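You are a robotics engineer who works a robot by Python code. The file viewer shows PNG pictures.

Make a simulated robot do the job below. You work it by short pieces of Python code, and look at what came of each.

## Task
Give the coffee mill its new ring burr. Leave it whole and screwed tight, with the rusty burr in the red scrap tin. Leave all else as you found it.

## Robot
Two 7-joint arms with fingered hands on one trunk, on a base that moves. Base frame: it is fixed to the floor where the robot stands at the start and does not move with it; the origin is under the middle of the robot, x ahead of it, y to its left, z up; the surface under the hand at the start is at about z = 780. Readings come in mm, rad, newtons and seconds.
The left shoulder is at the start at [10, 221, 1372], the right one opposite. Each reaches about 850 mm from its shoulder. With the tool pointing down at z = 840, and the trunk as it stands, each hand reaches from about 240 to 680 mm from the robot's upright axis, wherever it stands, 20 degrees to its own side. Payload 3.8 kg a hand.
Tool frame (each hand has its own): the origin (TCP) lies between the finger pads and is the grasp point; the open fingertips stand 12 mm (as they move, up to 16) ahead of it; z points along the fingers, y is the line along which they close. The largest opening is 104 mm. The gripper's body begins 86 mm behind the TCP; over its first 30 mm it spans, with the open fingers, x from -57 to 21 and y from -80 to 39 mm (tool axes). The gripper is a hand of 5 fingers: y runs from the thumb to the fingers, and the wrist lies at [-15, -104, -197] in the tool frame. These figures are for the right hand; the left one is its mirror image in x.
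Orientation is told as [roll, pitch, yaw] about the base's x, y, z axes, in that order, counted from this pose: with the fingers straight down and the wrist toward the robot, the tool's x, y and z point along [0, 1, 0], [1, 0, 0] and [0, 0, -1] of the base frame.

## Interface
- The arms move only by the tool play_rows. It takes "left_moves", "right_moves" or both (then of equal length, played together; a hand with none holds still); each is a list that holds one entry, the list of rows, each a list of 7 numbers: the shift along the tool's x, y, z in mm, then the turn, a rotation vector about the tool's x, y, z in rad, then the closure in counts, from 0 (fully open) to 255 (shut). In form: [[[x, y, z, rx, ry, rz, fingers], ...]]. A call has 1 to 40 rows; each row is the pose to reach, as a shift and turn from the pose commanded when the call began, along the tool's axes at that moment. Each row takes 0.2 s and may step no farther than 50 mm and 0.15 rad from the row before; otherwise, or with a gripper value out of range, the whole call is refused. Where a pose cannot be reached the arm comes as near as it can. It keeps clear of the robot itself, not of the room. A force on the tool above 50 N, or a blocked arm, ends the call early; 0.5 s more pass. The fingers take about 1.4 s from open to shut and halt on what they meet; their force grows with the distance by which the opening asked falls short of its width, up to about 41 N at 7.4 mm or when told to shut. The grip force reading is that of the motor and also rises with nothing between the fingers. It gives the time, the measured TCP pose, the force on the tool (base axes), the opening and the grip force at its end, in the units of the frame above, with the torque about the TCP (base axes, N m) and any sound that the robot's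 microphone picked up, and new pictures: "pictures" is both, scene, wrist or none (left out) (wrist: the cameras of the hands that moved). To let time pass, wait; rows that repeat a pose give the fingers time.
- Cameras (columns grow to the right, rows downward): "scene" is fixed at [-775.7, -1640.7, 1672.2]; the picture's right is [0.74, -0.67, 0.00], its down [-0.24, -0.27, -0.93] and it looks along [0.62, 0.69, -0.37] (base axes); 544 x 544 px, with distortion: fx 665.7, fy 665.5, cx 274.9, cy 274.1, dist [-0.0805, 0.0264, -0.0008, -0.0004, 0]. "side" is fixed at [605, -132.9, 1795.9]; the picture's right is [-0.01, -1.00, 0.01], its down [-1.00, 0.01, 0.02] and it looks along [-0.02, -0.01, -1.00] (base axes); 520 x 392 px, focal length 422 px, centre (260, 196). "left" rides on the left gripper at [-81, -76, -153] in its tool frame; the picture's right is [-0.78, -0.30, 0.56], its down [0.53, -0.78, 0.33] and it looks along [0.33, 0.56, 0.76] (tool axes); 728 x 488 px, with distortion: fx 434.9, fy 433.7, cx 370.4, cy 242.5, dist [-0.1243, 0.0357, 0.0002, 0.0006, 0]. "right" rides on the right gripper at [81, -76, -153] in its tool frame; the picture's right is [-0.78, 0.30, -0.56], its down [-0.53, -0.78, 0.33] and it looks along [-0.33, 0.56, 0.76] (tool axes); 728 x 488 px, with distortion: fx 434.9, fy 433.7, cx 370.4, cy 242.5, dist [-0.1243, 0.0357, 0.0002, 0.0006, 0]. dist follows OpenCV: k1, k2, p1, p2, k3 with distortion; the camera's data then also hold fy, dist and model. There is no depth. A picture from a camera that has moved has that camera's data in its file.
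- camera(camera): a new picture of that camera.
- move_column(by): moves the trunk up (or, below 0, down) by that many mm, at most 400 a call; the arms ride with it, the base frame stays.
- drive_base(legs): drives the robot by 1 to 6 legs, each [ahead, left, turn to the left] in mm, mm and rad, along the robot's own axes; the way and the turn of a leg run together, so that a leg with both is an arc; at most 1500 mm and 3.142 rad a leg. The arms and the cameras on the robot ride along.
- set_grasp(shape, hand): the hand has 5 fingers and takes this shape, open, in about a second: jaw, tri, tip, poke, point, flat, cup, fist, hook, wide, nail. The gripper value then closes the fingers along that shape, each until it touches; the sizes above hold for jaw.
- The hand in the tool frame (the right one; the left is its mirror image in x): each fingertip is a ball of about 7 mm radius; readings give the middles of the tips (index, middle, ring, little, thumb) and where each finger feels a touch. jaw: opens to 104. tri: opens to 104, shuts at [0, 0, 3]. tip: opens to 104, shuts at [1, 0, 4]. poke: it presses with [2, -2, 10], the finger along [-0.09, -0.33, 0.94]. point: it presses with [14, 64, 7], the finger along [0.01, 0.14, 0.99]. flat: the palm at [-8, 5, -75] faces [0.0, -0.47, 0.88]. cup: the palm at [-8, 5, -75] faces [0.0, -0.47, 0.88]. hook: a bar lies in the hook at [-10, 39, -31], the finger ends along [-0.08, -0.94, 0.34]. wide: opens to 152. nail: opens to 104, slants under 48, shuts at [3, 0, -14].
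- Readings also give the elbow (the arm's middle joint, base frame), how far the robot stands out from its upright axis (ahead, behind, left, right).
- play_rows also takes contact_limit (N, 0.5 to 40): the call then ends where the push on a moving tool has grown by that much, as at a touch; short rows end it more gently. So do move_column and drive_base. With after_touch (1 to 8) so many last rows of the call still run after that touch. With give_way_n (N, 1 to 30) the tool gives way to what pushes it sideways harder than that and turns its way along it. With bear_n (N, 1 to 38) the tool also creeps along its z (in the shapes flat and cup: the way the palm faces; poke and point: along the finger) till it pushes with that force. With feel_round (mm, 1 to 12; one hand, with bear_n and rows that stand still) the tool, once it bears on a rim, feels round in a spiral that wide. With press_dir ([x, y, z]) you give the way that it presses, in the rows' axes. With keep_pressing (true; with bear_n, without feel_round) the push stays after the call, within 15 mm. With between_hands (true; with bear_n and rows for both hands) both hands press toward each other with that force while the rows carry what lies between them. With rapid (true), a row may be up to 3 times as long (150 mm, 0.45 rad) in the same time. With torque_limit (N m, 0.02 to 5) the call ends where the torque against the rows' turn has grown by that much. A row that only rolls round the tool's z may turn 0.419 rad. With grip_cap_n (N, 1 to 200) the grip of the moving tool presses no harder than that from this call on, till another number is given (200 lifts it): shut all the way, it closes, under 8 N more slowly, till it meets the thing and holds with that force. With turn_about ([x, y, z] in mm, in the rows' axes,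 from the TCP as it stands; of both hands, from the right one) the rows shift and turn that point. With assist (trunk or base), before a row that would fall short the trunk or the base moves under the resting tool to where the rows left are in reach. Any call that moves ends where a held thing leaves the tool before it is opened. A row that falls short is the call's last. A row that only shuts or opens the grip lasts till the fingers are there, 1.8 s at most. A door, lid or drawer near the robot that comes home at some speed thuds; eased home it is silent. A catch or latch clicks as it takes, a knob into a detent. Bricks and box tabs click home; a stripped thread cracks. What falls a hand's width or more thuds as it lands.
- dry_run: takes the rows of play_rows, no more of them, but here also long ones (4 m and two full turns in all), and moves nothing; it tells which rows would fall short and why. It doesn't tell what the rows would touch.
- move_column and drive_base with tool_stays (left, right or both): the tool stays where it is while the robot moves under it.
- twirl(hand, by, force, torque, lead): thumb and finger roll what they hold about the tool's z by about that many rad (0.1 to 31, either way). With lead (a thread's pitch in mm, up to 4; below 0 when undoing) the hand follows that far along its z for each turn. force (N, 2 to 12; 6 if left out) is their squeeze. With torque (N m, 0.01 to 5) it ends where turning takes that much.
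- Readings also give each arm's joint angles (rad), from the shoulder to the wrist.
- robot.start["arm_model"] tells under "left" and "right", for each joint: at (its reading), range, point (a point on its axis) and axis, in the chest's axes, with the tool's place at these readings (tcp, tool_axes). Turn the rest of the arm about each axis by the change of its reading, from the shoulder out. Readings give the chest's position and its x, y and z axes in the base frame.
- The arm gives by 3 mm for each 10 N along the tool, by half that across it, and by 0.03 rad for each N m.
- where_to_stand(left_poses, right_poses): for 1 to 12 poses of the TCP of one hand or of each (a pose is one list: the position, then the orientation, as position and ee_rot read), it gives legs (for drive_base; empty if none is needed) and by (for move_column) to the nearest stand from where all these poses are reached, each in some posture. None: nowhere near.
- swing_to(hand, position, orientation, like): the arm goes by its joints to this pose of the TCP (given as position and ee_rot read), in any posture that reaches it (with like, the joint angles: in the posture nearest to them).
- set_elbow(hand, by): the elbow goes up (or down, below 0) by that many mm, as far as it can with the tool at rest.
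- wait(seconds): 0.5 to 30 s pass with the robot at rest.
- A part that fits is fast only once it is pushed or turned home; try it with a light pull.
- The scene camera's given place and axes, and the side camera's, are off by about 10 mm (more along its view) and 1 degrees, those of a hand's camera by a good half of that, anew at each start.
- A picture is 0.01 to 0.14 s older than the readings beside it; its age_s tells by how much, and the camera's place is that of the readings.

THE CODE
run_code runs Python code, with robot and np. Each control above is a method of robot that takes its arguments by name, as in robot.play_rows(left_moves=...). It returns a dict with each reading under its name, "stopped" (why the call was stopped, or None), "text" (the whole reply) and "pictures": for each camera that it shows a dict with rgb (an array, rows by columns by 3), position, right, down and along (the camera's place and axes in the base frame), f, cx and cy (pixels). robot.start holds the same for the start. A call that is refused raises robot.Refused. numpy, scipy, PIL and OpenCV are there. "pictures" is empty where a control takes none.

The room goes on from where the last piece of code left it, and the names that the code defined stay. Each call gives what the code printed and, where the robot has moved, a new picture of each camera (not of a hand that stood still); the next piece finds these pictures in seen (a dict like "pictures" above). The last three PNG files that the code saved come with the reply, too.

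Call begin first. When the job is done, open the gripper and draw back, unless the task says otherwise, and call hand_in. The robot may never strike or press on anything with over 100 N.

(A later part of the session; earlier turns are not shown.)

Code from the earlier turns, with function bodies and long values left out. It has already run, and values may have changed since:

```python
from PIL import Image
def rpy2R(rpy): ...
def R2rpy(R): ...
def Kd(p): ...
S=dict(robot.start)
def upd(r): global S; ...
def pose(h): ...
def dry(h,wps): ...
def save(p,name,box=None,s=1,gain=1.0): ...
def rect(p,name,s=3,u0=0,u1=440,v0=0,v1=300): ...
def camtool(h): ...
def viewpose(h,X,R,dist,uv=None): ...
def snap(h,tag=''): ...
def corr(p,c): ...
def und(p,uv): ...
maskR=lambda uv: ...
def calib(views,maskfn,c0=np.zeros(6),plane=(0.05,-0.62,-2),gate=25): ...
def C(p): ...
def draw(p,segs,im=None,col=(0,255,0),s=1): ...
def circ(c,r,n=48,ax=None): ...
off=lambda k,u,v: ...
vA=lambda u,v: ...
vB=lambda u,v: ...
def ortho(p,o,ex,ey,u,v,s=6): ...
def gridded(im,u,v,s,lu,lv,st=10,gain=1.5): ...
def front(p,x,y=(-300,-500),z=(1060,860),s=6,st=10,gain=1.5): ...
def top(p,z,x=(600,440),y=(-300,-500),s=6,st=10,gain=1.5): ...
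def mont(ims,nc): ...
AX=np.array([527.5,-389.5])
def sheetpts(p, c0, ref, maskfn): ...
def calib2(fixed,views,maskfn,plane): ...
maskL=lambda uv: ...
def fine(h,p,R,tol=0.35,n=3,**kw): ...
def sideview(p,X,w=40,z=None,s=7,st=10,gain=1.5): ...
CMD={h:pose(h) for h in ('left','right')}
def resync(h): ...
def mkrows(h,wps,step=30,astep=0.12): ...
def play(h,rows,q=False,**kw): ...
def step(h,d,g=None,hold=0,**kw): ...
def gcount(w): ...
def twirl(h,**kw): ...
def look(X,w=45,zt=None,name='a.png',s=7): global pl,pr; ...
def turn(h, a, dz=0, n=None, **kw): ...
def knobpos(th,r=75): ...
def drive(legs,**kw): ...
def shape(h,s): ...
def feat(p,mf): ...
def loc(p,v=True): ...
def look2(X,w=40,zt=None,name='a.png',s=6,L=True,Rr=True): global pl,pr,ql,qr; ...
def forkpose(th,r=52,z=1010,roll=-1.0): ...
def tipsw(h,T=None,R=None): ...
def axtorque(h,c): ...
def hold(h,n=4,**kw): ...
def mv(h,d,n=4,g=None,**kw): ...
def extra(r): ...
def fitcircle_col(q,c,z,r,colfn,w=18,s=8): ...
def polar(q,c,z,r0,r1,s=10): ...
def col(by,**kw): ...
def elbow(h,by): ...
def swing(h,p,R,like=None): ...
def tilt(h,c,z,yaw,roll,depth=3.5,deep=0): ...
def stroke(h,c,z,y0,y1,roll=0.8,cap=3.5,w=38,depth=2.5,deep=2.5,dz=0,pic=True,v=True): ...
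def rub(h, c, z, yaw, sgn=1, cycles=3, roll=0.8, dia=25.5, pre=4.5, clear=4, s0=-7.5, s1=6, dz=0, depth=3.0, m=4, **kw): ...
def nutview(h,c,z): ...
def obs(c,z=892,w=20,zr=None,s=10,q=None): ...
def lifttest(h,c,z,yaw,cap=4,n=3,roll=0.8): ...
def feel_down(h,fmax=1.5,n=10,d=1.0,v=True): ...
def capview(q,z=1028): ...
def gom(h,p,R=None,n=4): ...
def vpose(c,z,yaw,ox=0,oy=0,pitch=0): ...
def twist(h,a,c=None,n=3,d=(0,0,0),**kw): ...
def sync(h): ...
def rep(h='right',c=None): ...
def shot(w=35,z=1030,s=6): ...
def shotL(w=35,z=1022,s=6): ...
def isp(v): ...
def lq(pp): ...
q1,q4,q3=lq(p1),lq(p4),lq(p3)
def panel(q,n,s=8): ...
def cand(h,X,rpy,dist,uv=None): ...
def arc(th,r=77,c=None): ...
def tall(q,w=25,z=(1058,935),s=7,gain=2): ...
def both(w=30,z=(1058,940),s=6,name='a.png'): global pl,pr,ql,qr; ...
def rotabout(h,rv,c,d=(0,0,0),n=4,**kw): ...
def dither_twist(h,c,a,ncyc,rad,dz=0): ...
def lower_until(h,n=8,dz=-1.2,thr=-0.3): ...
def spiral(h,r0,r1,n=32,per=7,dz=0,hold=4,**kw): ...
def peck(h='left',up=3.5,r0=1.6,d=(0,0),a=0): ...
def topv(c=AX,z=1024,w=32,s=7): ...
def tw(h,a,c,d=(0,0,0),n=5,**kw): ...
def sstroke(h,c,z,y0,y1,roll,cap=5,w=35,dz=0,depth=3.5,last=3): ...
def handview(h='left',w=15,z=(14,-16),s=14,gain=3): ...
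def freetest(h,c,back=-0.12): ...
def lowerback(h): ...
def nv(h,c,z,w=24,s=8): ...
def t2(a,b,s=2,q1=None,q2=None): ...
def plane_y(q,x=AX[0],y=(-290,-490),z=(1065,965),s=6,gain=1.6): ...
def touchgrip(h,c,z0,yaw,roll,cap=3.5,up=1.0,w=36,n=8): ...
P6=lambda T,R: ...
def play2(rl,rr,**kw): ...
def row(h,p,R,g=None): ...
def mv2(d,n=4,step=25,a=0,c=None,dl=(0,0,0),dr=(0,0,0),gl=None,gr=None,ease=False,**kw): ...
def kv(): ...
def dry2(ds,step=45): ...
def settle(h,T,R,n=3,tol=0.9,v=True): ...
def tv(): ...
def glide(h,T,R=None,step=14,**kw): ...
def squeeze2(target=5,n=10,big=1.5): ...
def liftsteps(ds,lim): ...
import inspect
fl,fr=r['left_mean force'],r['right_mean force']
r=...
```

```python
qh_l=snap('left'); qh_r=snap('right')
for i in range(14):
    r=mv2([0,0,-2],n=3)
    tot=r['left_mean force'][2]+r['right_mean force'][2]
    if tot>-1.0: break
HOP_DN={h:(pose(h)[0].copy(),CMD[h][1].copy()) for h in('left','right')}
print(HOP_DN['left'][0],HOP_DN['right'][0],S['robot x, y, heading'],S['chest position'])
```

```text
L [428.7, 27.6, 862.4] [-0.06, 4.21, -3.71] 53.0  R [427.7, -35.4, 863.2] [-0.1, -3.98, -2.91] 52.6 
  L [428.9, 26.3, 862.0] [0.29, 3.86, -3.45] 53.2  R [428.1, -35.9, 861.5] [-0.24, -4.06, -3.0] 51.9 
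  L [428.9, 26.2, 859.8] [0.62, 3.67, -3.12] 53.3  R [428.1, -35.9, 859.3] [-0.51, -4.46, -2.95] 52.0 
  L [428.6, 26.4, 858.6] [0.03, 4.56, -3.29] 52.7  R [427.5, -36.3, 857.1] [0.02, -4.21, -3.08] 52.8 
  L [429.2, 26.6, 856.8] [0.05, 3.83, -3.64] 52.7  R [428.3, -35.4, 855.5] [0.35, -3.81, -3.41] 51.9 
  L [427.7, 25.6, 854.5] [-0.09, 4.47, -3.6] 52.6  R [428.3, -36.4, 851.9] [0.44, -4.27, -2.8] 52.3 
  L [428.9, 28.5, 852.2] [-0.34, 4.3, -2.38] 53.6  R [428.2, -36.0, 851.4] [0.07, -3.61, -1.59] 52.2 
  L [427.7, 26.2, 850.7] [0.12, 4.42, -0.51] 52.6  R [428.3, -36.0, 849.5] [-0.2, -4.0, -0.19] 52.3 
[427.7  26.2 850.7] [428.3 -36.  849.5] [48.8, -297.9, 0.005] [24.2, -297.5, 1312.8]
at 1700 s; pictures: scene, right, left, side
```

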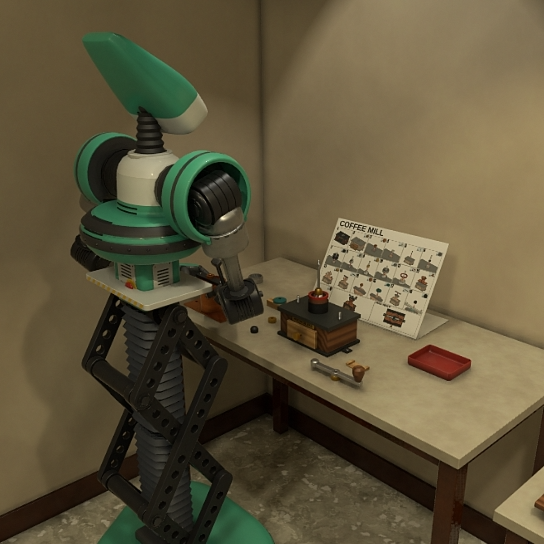

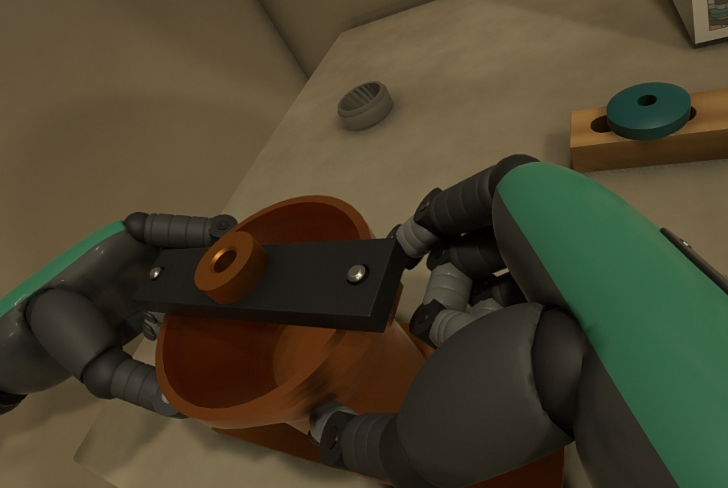

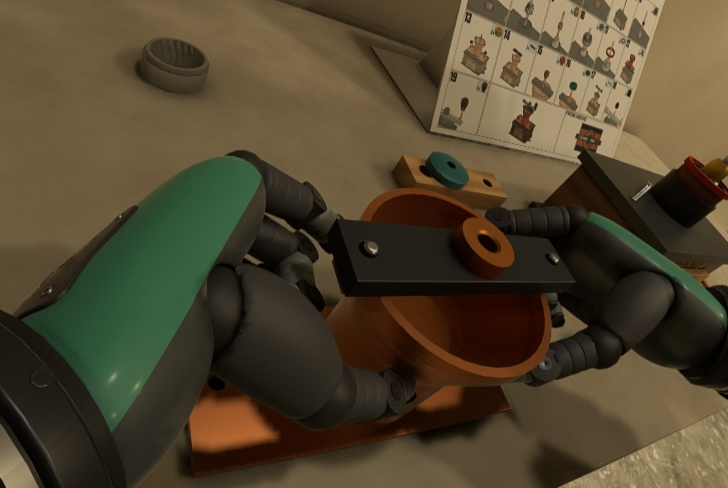

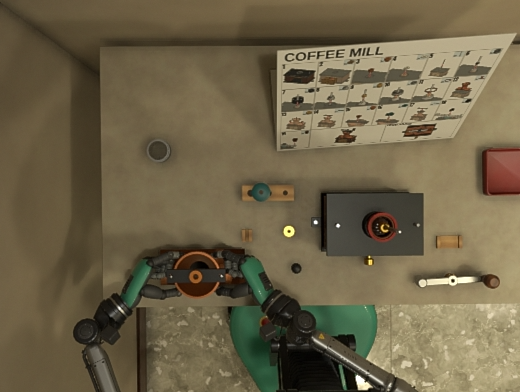

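```python
r=mv2([0,0,0],dl=(0,4,0),dr=(0,-4,0),n=3)
r=mv2([0,0,0],dl=(0,8,0),dr=(0,-8,0),n=3)
r=mv2([0,0,0.01],dl=(0,15,0),dr=(0,-15,0),n=3)
qh2_l=snap('left'); qh2_r=snap('right')
r=mv2([0,0,10],dl=(0,22,0),dr=(0,-22,0),n=3)
r=mv2([0,0,130],step=25,n=3,ease=True)
print(S['left_joint_angles'] if 'left_joint_angles' in S else [k for k in S])
```

```text
L [428.4, 28.8, 851.8] [0.19, 0.59, -1.27] 51.9  R [427.1, -38.4, 852.2] [0.16, -0.93, -1.36] 50.1 
  >> stopped in row 3 (left hand): the held thing left the tool; the commanded pose is now the measured one
  L [428.0, 36.7, 849.6] [-0.16, 1.86, 0.07] 51.7  R [427.7, -44.9, 851.4] [-0.65, 0.13, 0.94] 51.2 stopped in row 3 (left hand): the held thing left the tool; the commanded pose is now the measured one
  L [428.2, 51.4, 852.5] [0.03, 0.01, -0.01] 51.4  R [427.2, -61.3, 851.7] [-0.02, -0.3, -0.34] 52.1 
  L [429.0, 72.8, 860.8] [-0.26, -0.02, -0.08] 51.4  R [428.0, -80.8, 860.7] [-0.4, 0.06, 0.55] 52.1 
  L [428.8, 73.9, 991.2] [-0.02, -0.03, 0.07] 51.4  R [426.8, -82.1, 991.8] [-0.5, -0.13, -0.17] 52.1 
['stopped', 'text', 'time_s', 'left_position', 'left_ee_rot', 'left_ft_force', 'left_moment', 'left_finger_gap', 'left_grip_force', 'left_shape', 'left_fingertips', 'left_joint angles', 'left_elbow', 'right_position', 'right_ee_rot', 'right_ft_force', 'right_moment', 'right_finger_gap', 'right_grip_force', 'right_shape', 'right_fingertips', 'right_joint angles', 'right_elbow', 'trunk travel left (down, up)', 'robot x, y, heading', 'stands out', 'chest position', 'chest axes', 'pictures', 'arm_model', "right joints allow a turn about the tool's z of", 'right hand out of reach, approached as far as the arm can', 'taken', "left joints allow a turn about the tool's z of", 'left_mean force', 'right_mean force', 'right_touch',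 'fingers rolled', 'strokes', 'stopped in row 3 (left hand)', 'left_touch', 'stopped in row 4 (right hand)', 'stopped in row 3 (right hand)', 'stopped in row 2 (right hand)', 'stopped in row 1 (right hand)', 'stopped in row 9 (right hand)', 'stopped in row 13 (left hand)', 'stopped in row 1 (left hand)', 'heard']
at 1705 s; pictures: scene, right, left, side
```

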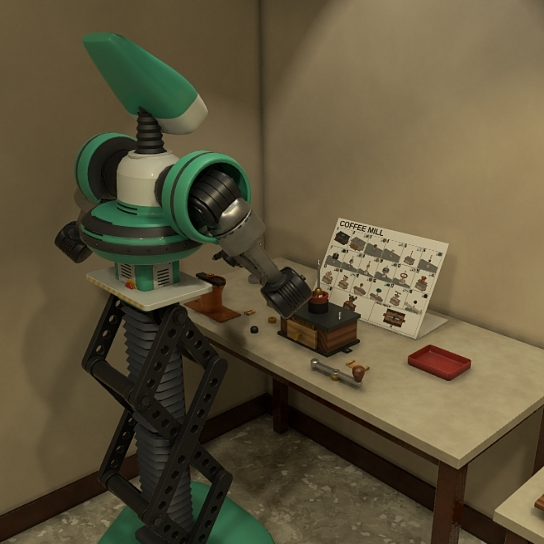

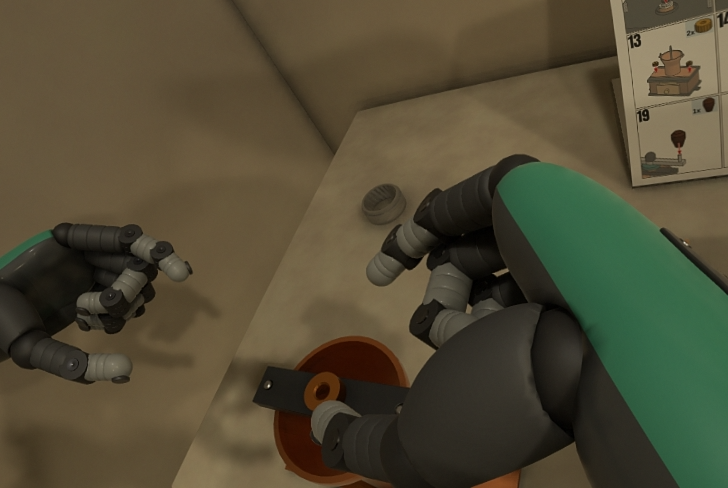

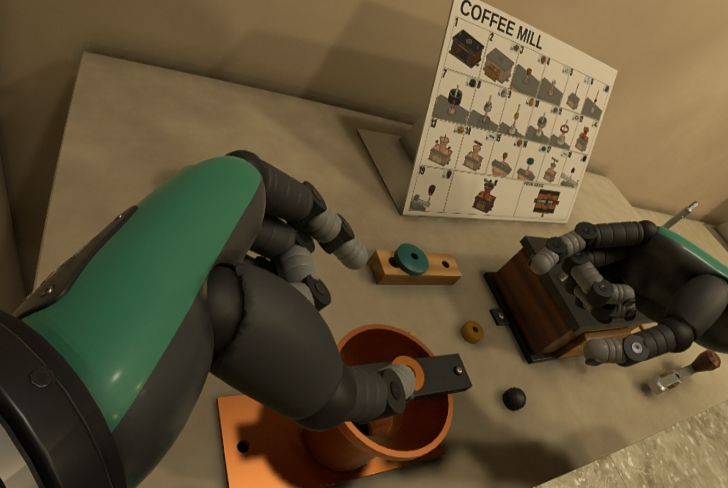

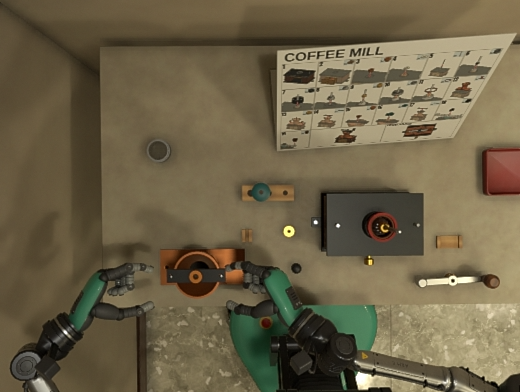

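```python
r=mv2([0,0,130],step=25,n=2,ease=True)
glide('right',[440,-520,1130],step=25)
glide('right',[530,-545,1060],rpy2R([0,-0.8,1.0]),step=20)
print(S['right_elbow'])
```

```text
  L [427.8, 73.8, 1121.5] None 51.4  R [425.4, -82.9, 1121.7] None 52.1 
  p [438.9, -520.2, 1131.0] Fm [-0.21, -0.28, -0.16] gap 52.1 
  >> right hand out of reach, approached as far as the arm can: row 9 (row 9: joint 3, 5 at its end (1 is at the shoulder); short by 11.0 mm and 0.105 rad)
  p [470.7, -529.1, 1107.8] Fm None gap 52.1 
[65.5, -809.4, 1278.8]
at 1714 s; pictures: scene, right, left, side
```

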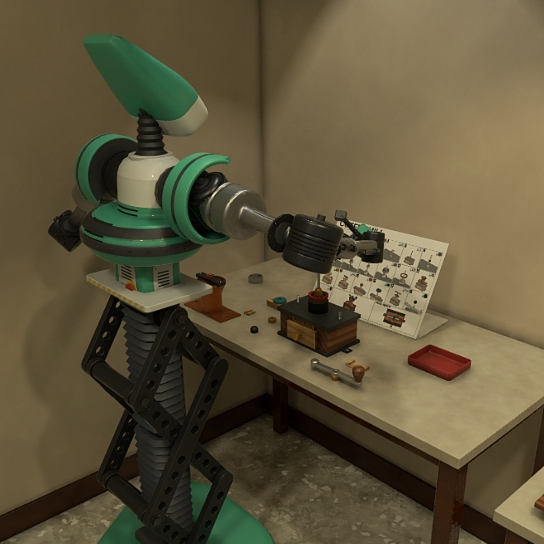

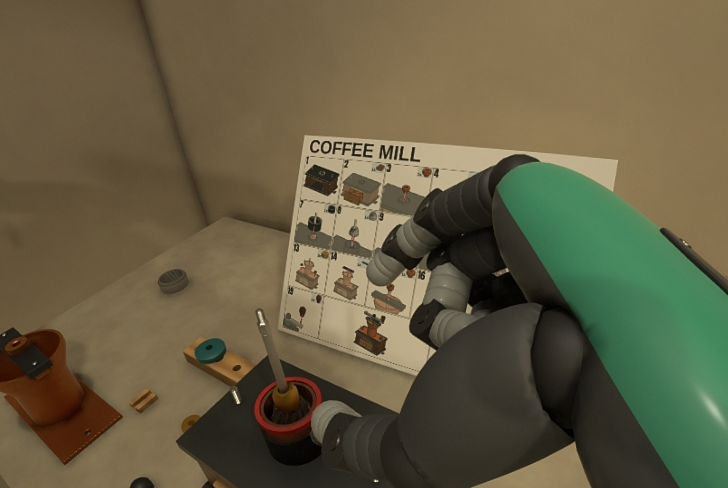

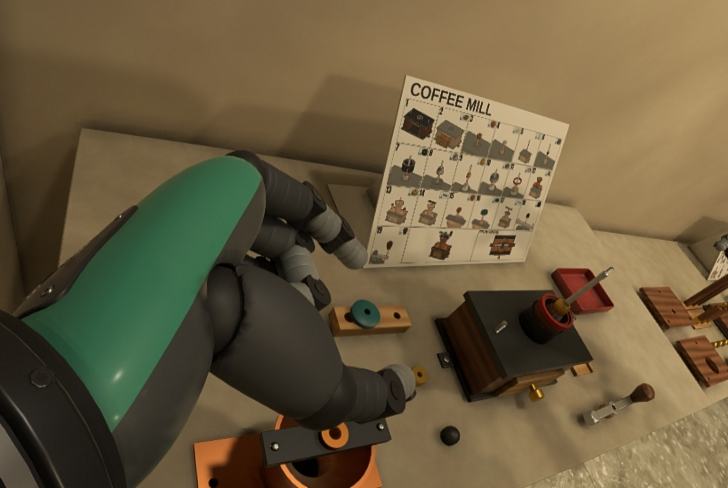

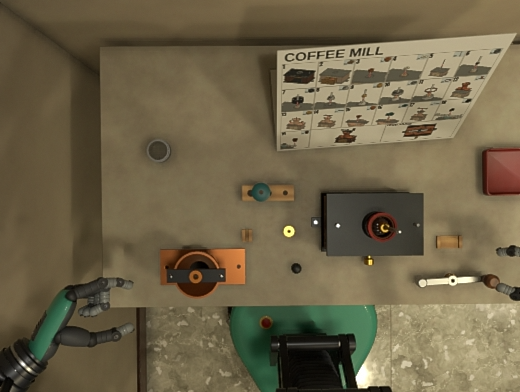

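```python
print(S['right_joint angles'],S['right_ee_rot'],S['left_joint angles'])
p=snap('right'); qa=loc(p); save(p,'/tmp/a.png',(225,295,345,475),6,1.4)
Image.fromarray(mont([panel(q3,n) for n in (7,8,9,10,11,12)],3)).save('/tmp/b.png')
```

```text
[2.203, 1.682, -2.536, 2.026, 2.882, -0.45, -0.836] [0.861, -0.367, 0.199] [-0.253, 0.747, 0.665, 1.78, 1.894, -1.374, 0.168]
right n 1681 E [-0.53 -0.2  -0.18] rot [ 1.52  1.21 -1.42] tcp [ 471.23 -528.9  1107.98]
at 1714 s; pictures: a.png, b.png
```

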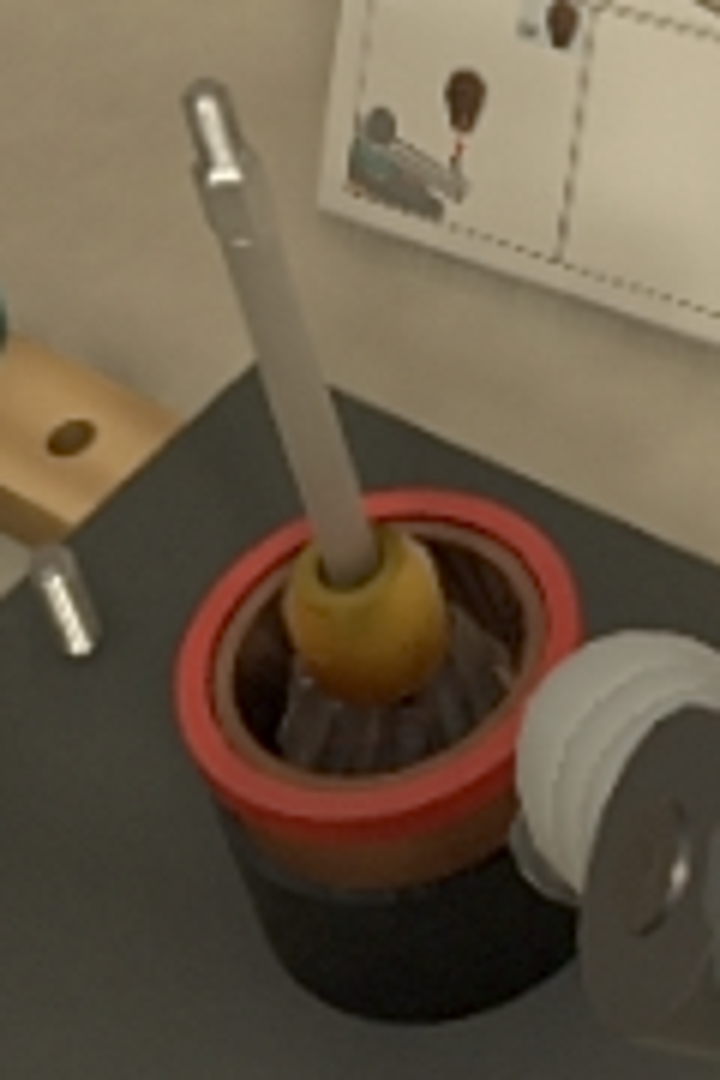

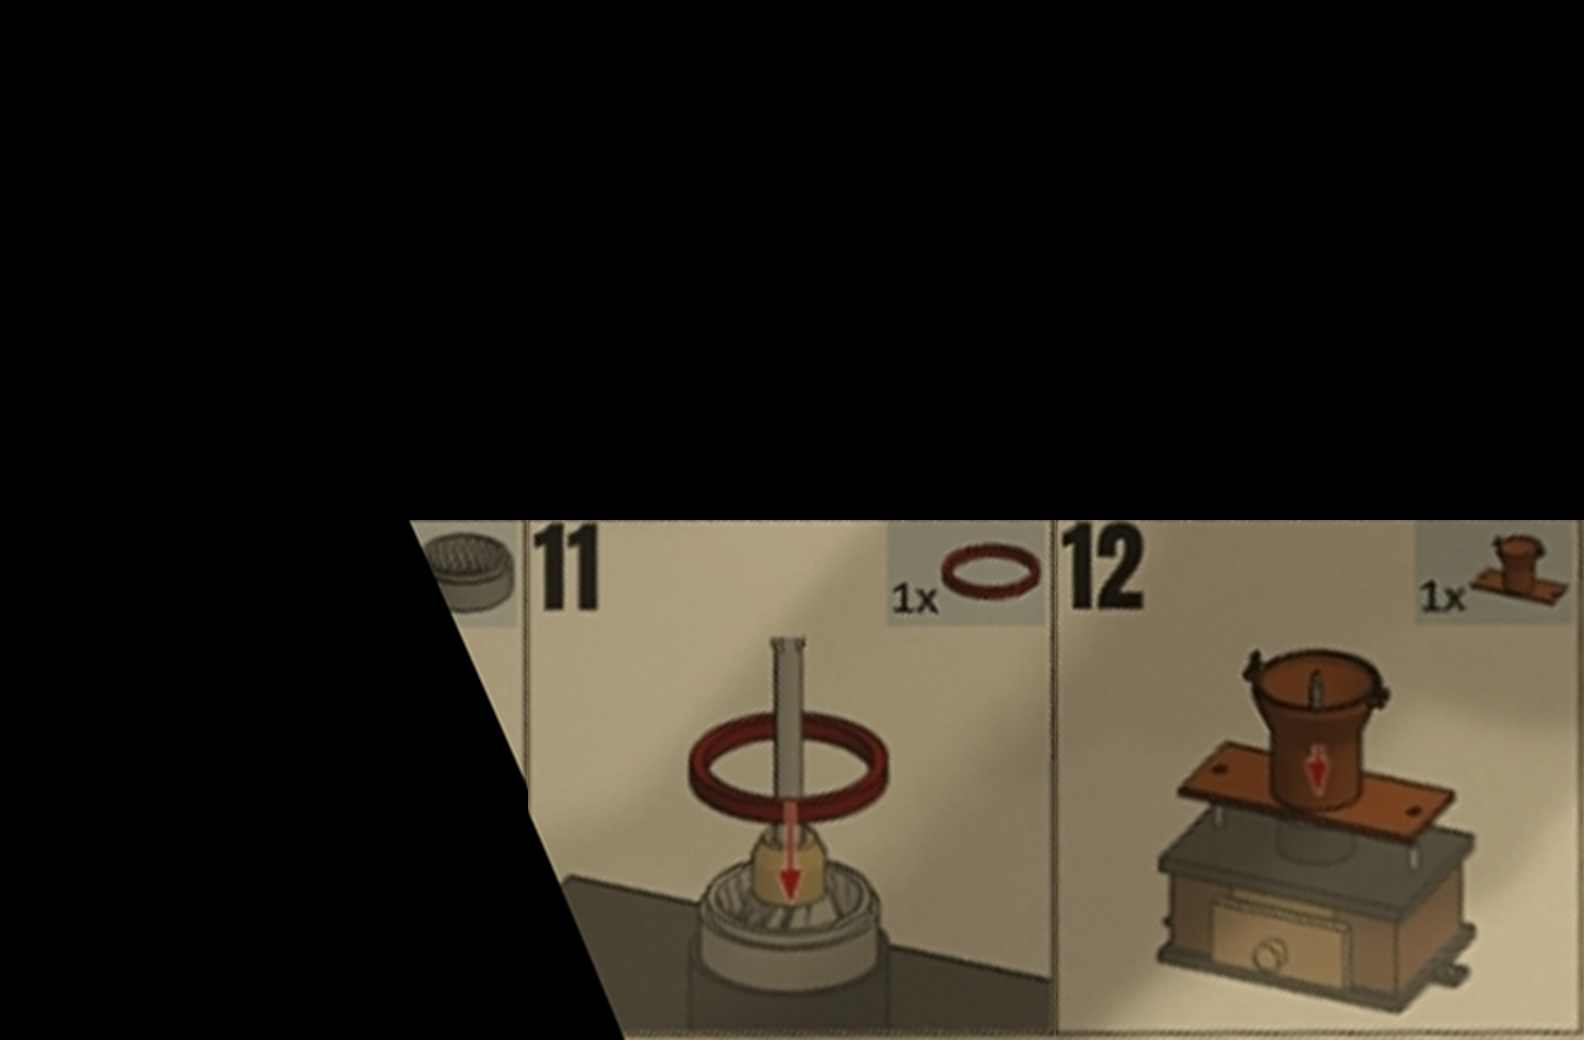

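```python
X=[527.5,-389.5,920]
Image.fromarray(mont([panel(q1,n) for n in (7,8,9,10)],2)).save('/tmp/b.png')
Image.fromarray(np.hstack([sideview(qa,X,45,s=9),top(qa,922,(572,482),(-345,-435),9)])).save('/tmp/a.png')
for rpy in ([0,-0.95,-0.85],[0,-1.1,-0.85],[-0.3,-0.9,-0.5],[-0.8,-0.6,-0.3]):
    T,R=cand('left',X,rpy,260)
    dry('left',[([450,-100,1100],R),(T,R)])
```

```text
left [0, -0.95, -0.85] TCP [ 527. -276.  944.] cam [ 354. -202.  971.] az 47 el 11
every row is in reach
left fingertips at the last pose, as now bent (base frame): [[542.0, -292.0, 970.0], [507.0, -239.0, 970.0], [513.0, -222.0, 972.0], [518.0, -210.0, 975.0], [516.0, -262.0, 916.0]]
left [0, -1.1, -0.85] TCP [ 525. -274.  931.] cam [ 351. -199.  932.] az 47 el 3
every row is in reach
left fingertips at the last pose, as now bent (base frame): [[538.0, -287.0, 960.0], [504.0, -235.0, 951.0], [509.0, -217.0, 951.0], [513.0, -205.0, 953.0], [517.0, -264.0, 900.0]]
left [-0.3, -0.9, -0.5] TCP [ 517. -274.  932.] cam [ 343. -216.  978.] az 43 el 13
every row is in reach
left fingertips at the last pose, as now bent (base frame): [[537.0, -286.0, 957.0], [497.0, -238.0, 957.0], [501.0, -219.0, 956.0], [505.0, -207.0, 957.0], [500.0, -266.0, 905.0]]
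left [-0.8, -0.6, -0.3] TCP [ 534. -274.  907.] cam [ 401. -177. 1000.] az 59 el 18
every row is in reach
left fingertips at the last pose, as now bent (base frame): [[561.0, -285.0, 924.0], [529.0, -231.0, 928.0], [534.0, -214.0, 922.0], [539.0, -203.0, 918.0], [508.0, -268.0, 887.0]]
at 1714 s; pictures: scene, side, b.png, a.png
```

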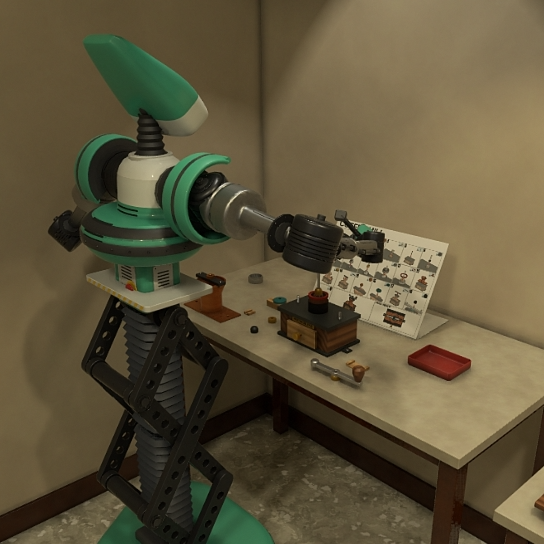

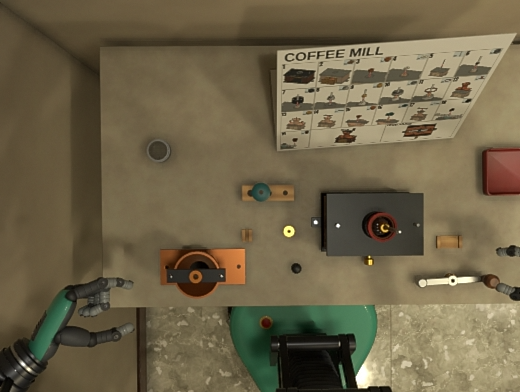

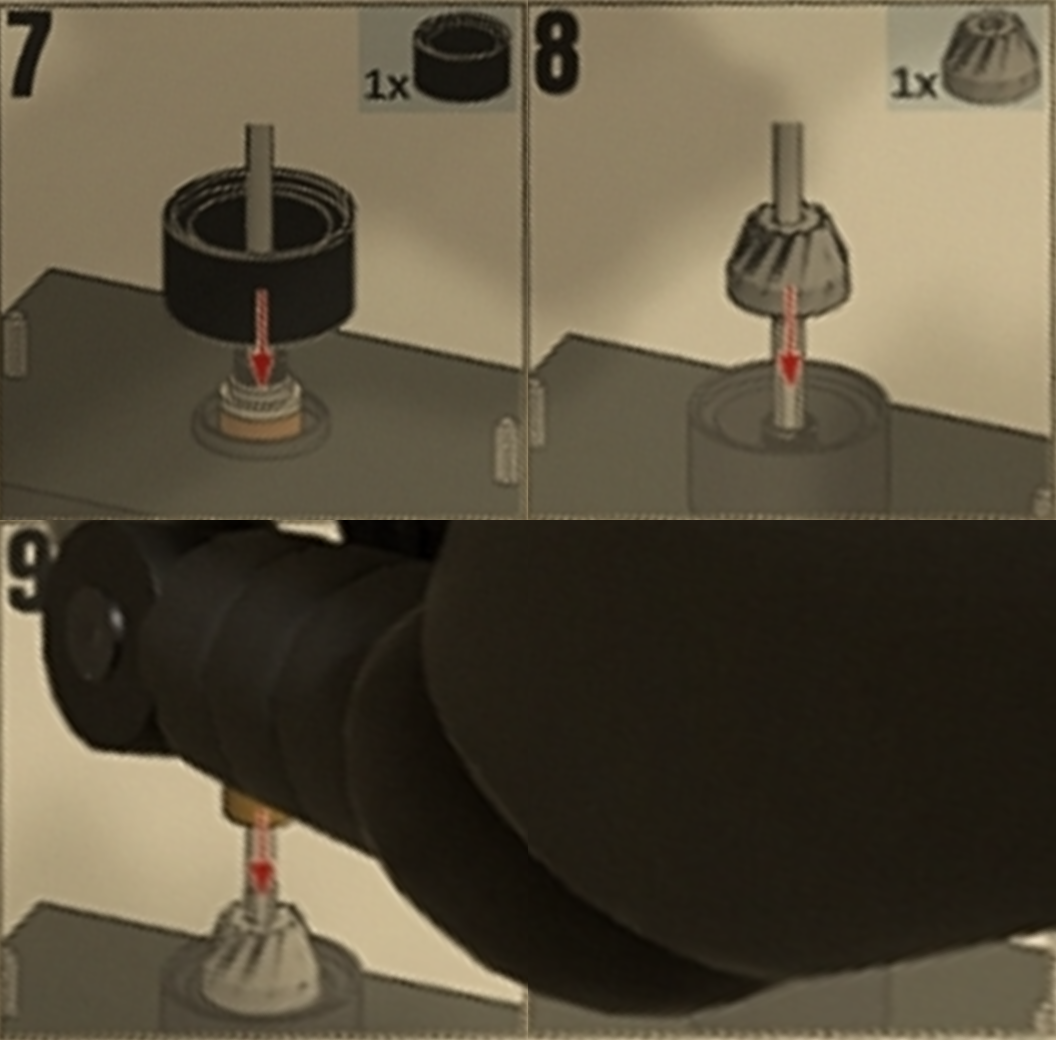

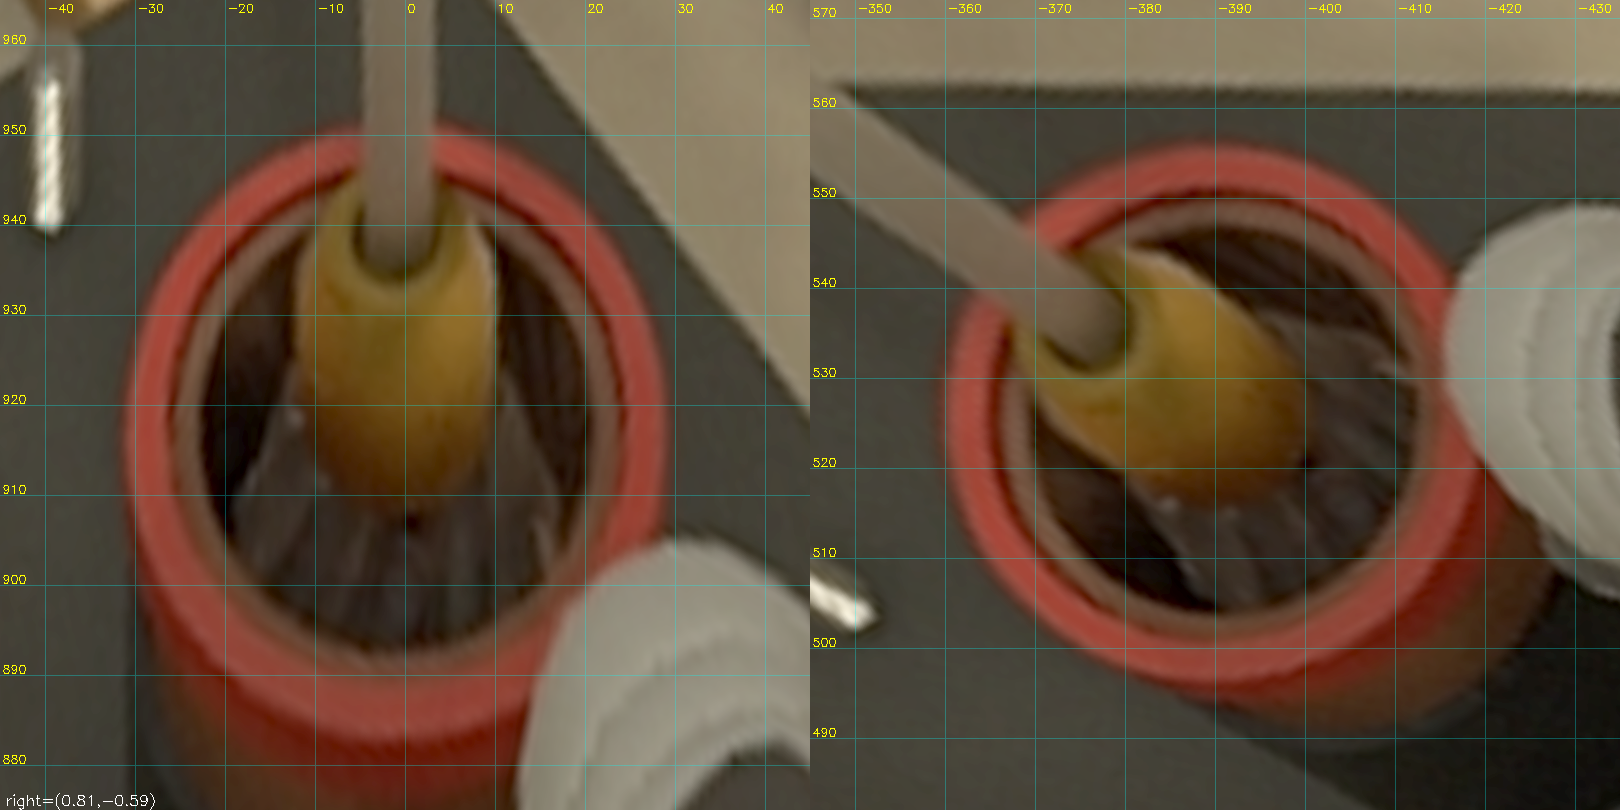

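```python
T,R=cand('left',X,[0,-0.95,-0.85],260)
glide('left',[450,-100,1100],R,step=20)
glide('left',T+[-10,10,40],R,step=20)
glide('left',T+[0,0,5],R,step=12)
qb=loc(snap('left'))
Image.fromarray(sideview(qb,X,50,z=(1035,865),s=7)).save('/tmp/a.png')
```

```text
left [0, -0.95, -0.85] TCP [ 527. -276.  944.] cam [ 354. -202.  971.] az 47 el 11
  p [450.0, -99.4, 1101.6] Fm [-0.2, 0.31, 0.24] gap 51.4 
  p [516.7, -264.9, 985.6] Fm [-0.06, -0.38, 0.01] gap 51.4 
  p [527.2, -275.2, 948.5] Fm [-0.2, 0.01, -0.16] gap 51.4 
left n 1856 E [-0.27 -0.9   0.65] rot [-1.06  2.14 -0.25] tcp [ 527.47 -274.3   947.85]
at 1722 s; pictures: scene, left, side, a.png
```

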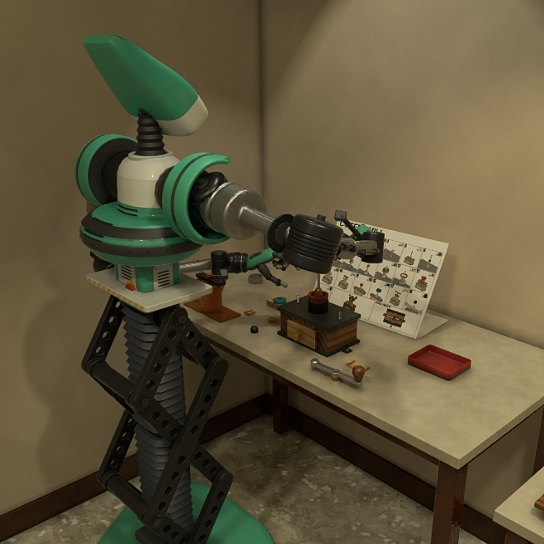

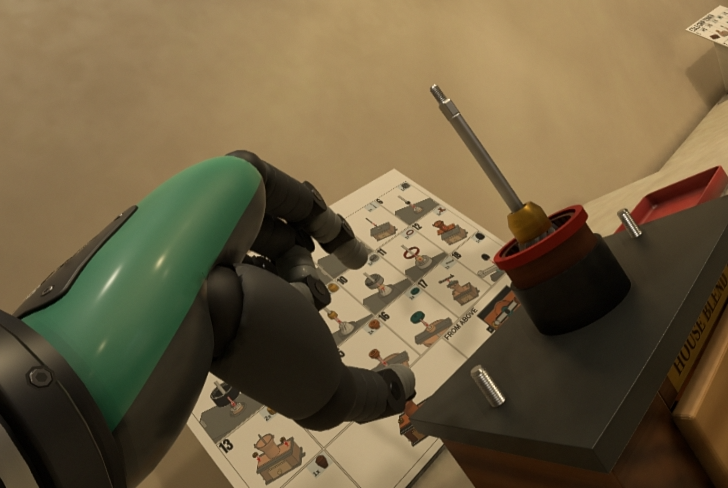

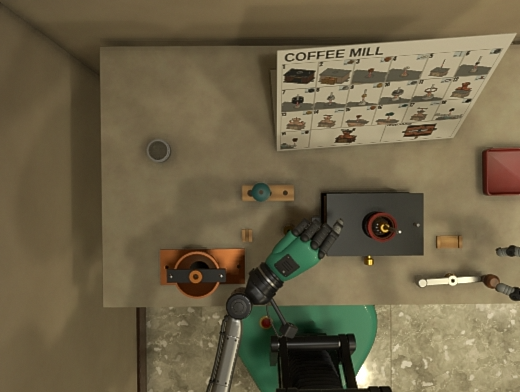

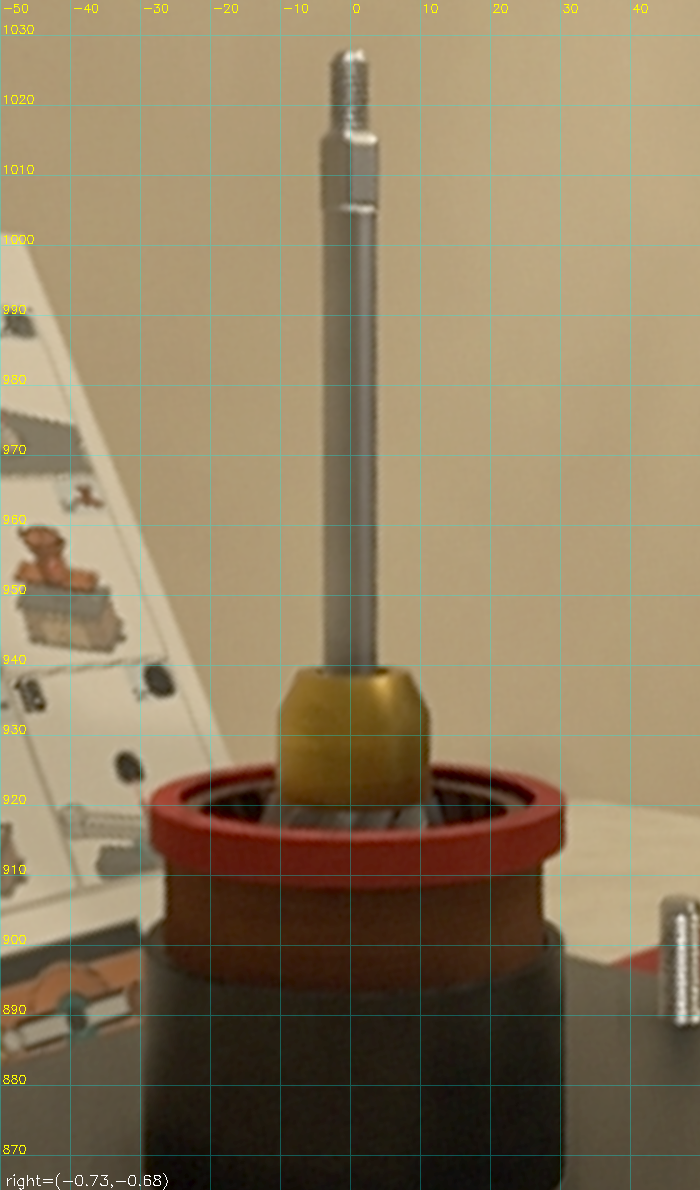

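```python
R0=rpy2R([1.1,0,0])
dry('right',[([470,-530,1100],R0),([527,-520,980],R0),(tilt('right',AX,908,0,1.1)[0],R0)])
glide('right',[470,-530,1100],R0,step=15)
print(S['right_joint angles'],S['right_elbow'])
glide('right',[527,-520,990],R0,step=15)
print(S['right_joint angles'],S['right_elbow'])
for w in (54,60,72):
    play2([[0,0,0,0,0,0,gcount(w)]]*3,[[0,0,0,0,0,0,gcount(w)]]*3)
    print(w,S['left_finger_gap'],S['left_fingertips'],S['right_fingertips'])
```

```text
right hand would fall short: row 5, 6, 7, 8, 9, 10, 11 (row 5: joint 3, 5 at its end (1 is at the shoulder); short by 30.0 mm and 0.0 rad; another posture of the arm reaches the last pose; with assist the robot looks for a place from which the rows are in reach)
right fingertips at the last pose, as now bent (base frame): [[559.0, -389.0, 903.0], [522.0, -439.0, 919.0], [519.0, -453.0, 908.0], [518.0, -464.0, 901.0], [492.0, -390.0, 904.0]]
  p [469.3, -529.8, 1099.5] Fm [0.02, -0.28, 0.21] gap 52.1 
[2.011, 1.646, -2.381, 2.016, 2.77, -0.426, -0.284] [71.4, -813.7, 1290.9]
  p [525.6, -556.1, 992.9] Fm [0.45, 0.28, 0.29] gap 52.1 
[1.477, 1.363, -1.976, 1.761, 2.519, -0.284, -0.225] [150.2, -796.2, 1282.8]
54 53.3 [[-0.2, 34.1, 3.5], [9.1, -2.6, -47.0], [24.4, -6.8, -56.2], [36.3, -7.8, -61.9], [0.0, -35.0, 3.3]] [[0.1, 34.5, 3.6], [-9.7, -4.3, -47.4], [-24.9, -7.1, -55.6], [-37.3, -8.0, -61.6], [0.1, -34.4, 3.0]]
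60 58.8 [[-0.7, 37.5, 4.0], [9.1, -2.6, -47.0], [24.4, -6.8, -56.2], [36.3, -7.8, -61.9], [1.8, -38.2, 2.9]] [[-0.6, 37.5, 3.8], [-9.7, -4.3, -47.4], [-24.9, -7.1, -55.6], [-37.3, -8.0, -61.6], [-0.3, -37.5, 3.0]]
72 70.3 [[-0.3, 42.8, 4.2], [9.1, -2.6, -47.0], [24.4, -6.8, -56.2], [36.3, -7.8, -61.9], [0.1, -44.2, 2.0]] [[0.3, 44.1, 3.9], [-9.7, -4.3, -47.4], [-24.9, -7.1, -55.6], [-37.3, -8.0, -61.6], [0.3, -44.0, 2.6]]
at 1729 s; pictures: scene, right, left, side
```

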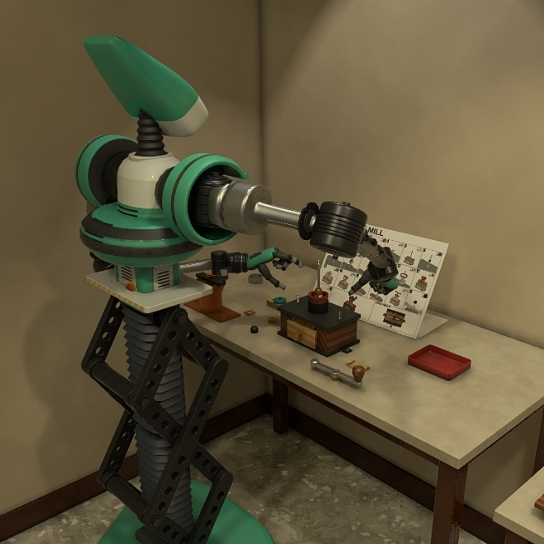

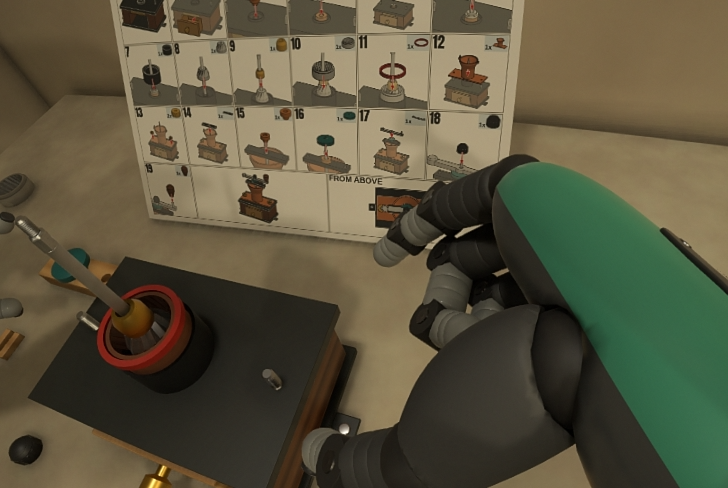

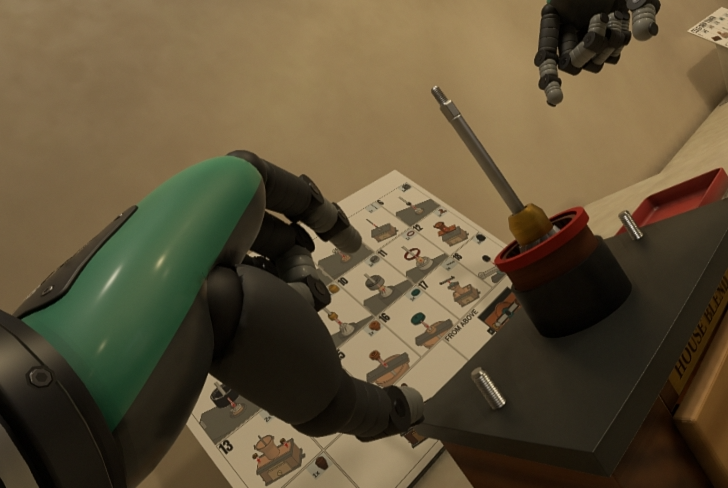

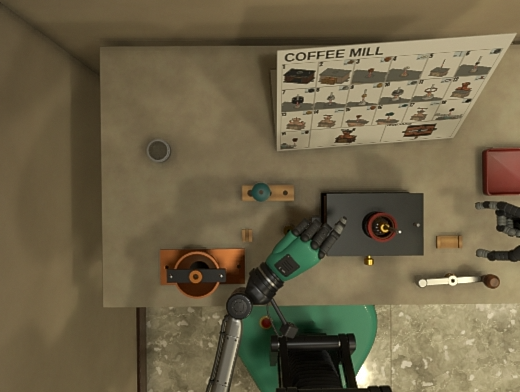

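```python
print(S['text'][:300])
r=upd(robot.set_elbow(hand='right',by=-220)); resync('right'); print(r['text'][:400]); print(S['right_joint angles'],S['right_elbow'],S['right_position'])
dry('right',[([527,-520,980],R0),(tilt('right',AX,908,0,1.1)[0],R0),(tilt('right',AX,1060,0,1.1)[0],R0)])
```

```text
time_s: 1729.2
left_position: [525.7, -275.1, 949.8]
left_ee_rot: [0.004, -0.949, -0.85]
left_ft_force: [1.0, 0.2, 1.1]
left_mean force: [0.19, 0.27, -0.13]
left_moment: [0.0, 0.0, -0.02]
left_finger_gap: 70.3
left_grip_force: 0.1
left_shape: tip
left_fingertips: [[-0.3, 42.8, 4.2], [9.1, -2.6, -47.
time_s: 1732.1
left_position: [525.7, -275.0, 949.7]
left_ee_rot: [0.004, -0.949, -0.85]
left_ft_force: [0.6, 0.3, -0.7]
left_moment: [-0.01, 0.03, 0.04]
left_finger_gap: 70.4
left_grip_force: 0.0
left_shape: tip
left_fingertips: [[-0.3, 42.8, 4.2], [9.1, -2.6, -47.0], [24.4, -6.8, -56.2], [36.3, -7.8, -61.9], [0.1, -44.2, 2.0]]
left_joint angles: [-0.047, 0.202, -0.237, 1.648, 1.841, -0.604, -1.6
[0.014, 0.789, 0.003, 1.756, 1.419, -0.942, 0.236] [91.6, -727.2, 1102.6] [525.6, -556.4, 992.7]
every row is in reach
right fingertips at the last pose, as now bent (base frame): [[570.0, -424.0, 871.0], [523.0, -433.0, 922.0], [520.0, -449.0, 930.0], [519.0, -460.0, 937.0], [482.0, -424.0, 873.0]]
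at 1732 s; pictures: scene, side
```

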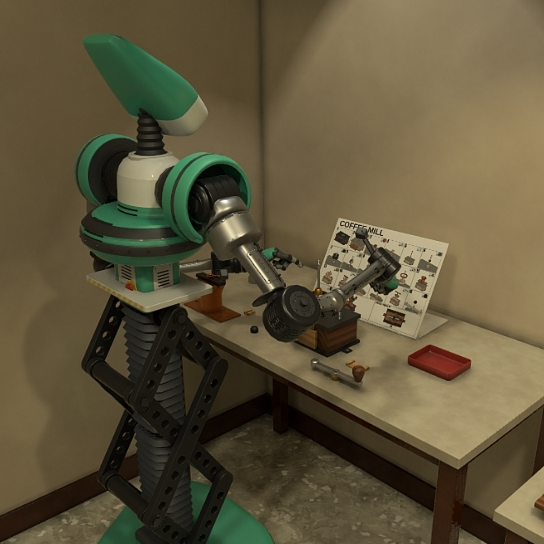

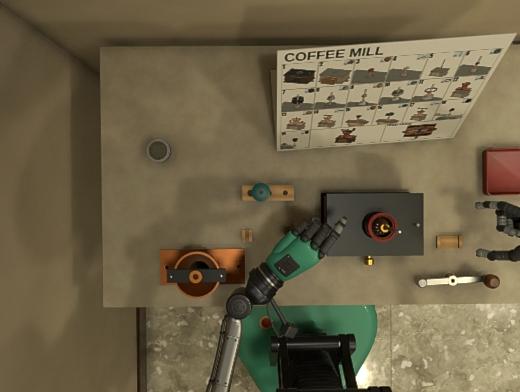

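```python
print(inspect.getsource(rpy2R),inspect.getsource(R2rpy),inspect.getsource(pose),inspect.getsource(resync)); print(S['right_ee_rot'],S['left_ee_rot'])
import types
gl=set()
def names(co):
    s=set(co.co_names)
    for c_ in co.co_consts:
        if isinstance(c_,types.CodeType): s|=names(c_)
    return s
for k_,v_ in list(globals().items()):
    if isinstance(v_,types.FunctionType) and v_.__globals__ is globals():
        gl|={n for n in names(v_.__code__) if n in globals() and not callable(globals()[n]) and not isinstance(globals()[n],types.ModuleType)}
print(sorted(gl))
```

```text
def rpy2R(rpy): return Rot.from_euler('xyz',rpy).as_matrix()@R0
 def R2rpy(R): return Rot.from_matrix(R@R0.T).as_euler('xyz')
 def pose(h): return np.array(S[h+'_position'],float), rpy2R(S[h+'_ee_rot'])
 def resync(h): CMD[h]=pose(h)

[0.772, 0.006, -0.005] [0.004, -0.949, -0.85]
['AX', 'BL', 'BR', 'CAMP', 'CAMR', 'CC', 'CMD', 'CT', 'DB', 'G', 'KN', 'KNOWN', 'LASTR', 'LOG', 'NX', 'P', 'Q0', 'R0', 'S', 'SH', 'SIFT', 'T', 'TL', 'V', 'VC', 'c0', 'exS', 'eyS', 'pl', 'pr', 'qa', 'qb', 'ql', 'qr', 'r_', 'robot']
at 1732 s; pictures: none, as the robot has not moved
```

```python
R0=np.array([[0,1,0],[1,0,0],[0,0,-1]],float).T
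resync('left'); resync('right')
RS=rpy2R([1.1,0,0]); LS=rpy2R([-1.1,0,0])
print(CMD['right'][1].round(2))
dry('right',[([527,-540,990],RS),(tilt('right',AX,908,0,1.1)[0],RS),(tilt('right',AX,1060,0,1.1)[0],RS)])
GC=np.array([526.2,-389.6])
dry('left',[([525,-270,990],None),([526,-280,990],LS),([526,-330,935],LS),tilt('left',GC,917.4,0,1.1),tilt('left',GC,1060,0,1.1),tilt('left',[428,-5],1060,0,1.1),tilt('left',[428,-5],894,0,1.1)])
```

```text
[[ 0.01  1.   -0.  ]
 [ 0.72 -0.    0.7 ]
 [ 0.7  -0.01 -0.72]]
every row is in reach
right fingertips at the last pose, as now bent (base frame): [[571.0, -389.0, 1059.0], [523.0, -439.0, 1074.0], [520.0, -453.0, 1064.0], [519.0, -464.0, 1057.0], [483.0, -390.0, 1059.0]]
every row is in reach
left fingertips at the last pose, as now bent (base frame): [[473.0, -6.0, 893.0], [427.0, 44.0, 908.0], [423.0, 59.0, 898.0], [422.0, 69.0, 891.0], [386.0, -5.0, 893.0]]
at 1732 s; pictures: scene, side
```

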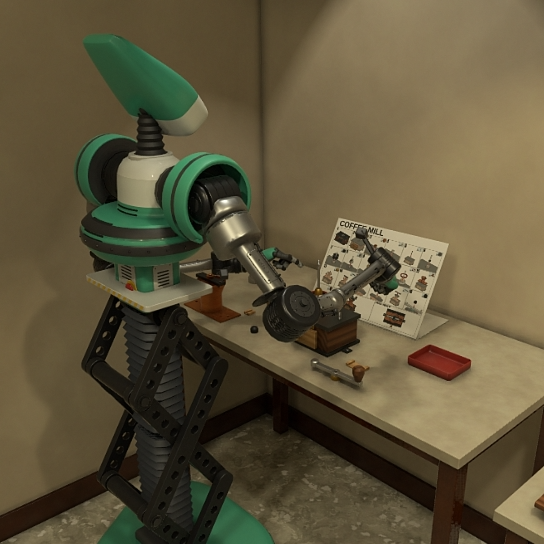

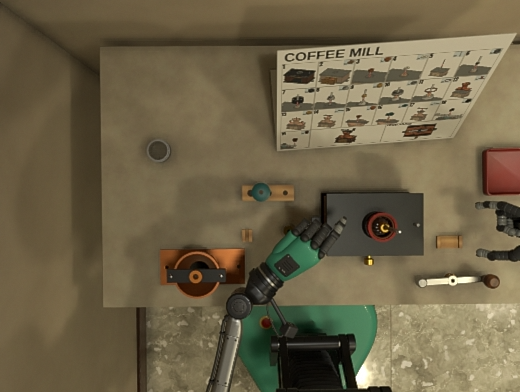

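```python
X=[527.5,-389.5,920]
Tr,Rr=cand('right',X,[0,-0.95,0.85],270)
dry('right',[([527,-540,1000],None),(Tr+[0,0,40],Rr),(Tr+[0,0,8],Rr)])
Tl,Rl=tilt('left',GC,917.4,0,0.75)
glide('left',[525,-270,990]); glide('left',[526,-300,985],Rl,step=15)
```

```text
right [0, -0.95, 0.85] TCP [ 520. -511.  945.] cam [ 348. -584.  972.] az -47 el 11
every row is in reach
right fingertips at the last pose, as now bent (base frame): [[539.0, -489.0, 986.0], [500.0, -547.0, 976.0], [507.0, -564.0, 979.0], [511.0, -576.0, 982.0], [505.0, -528.0, 915.0]]
  p [527.2, -270.9, 988.0] Fm [0.07, -0.04, 0.0] gap 70.4 
  p [526.0, -300.4, 984.8] Fm [-0.16, -0.18, -0.36] gap 70.4
at 1737 s; pictures: scene, left, side
```

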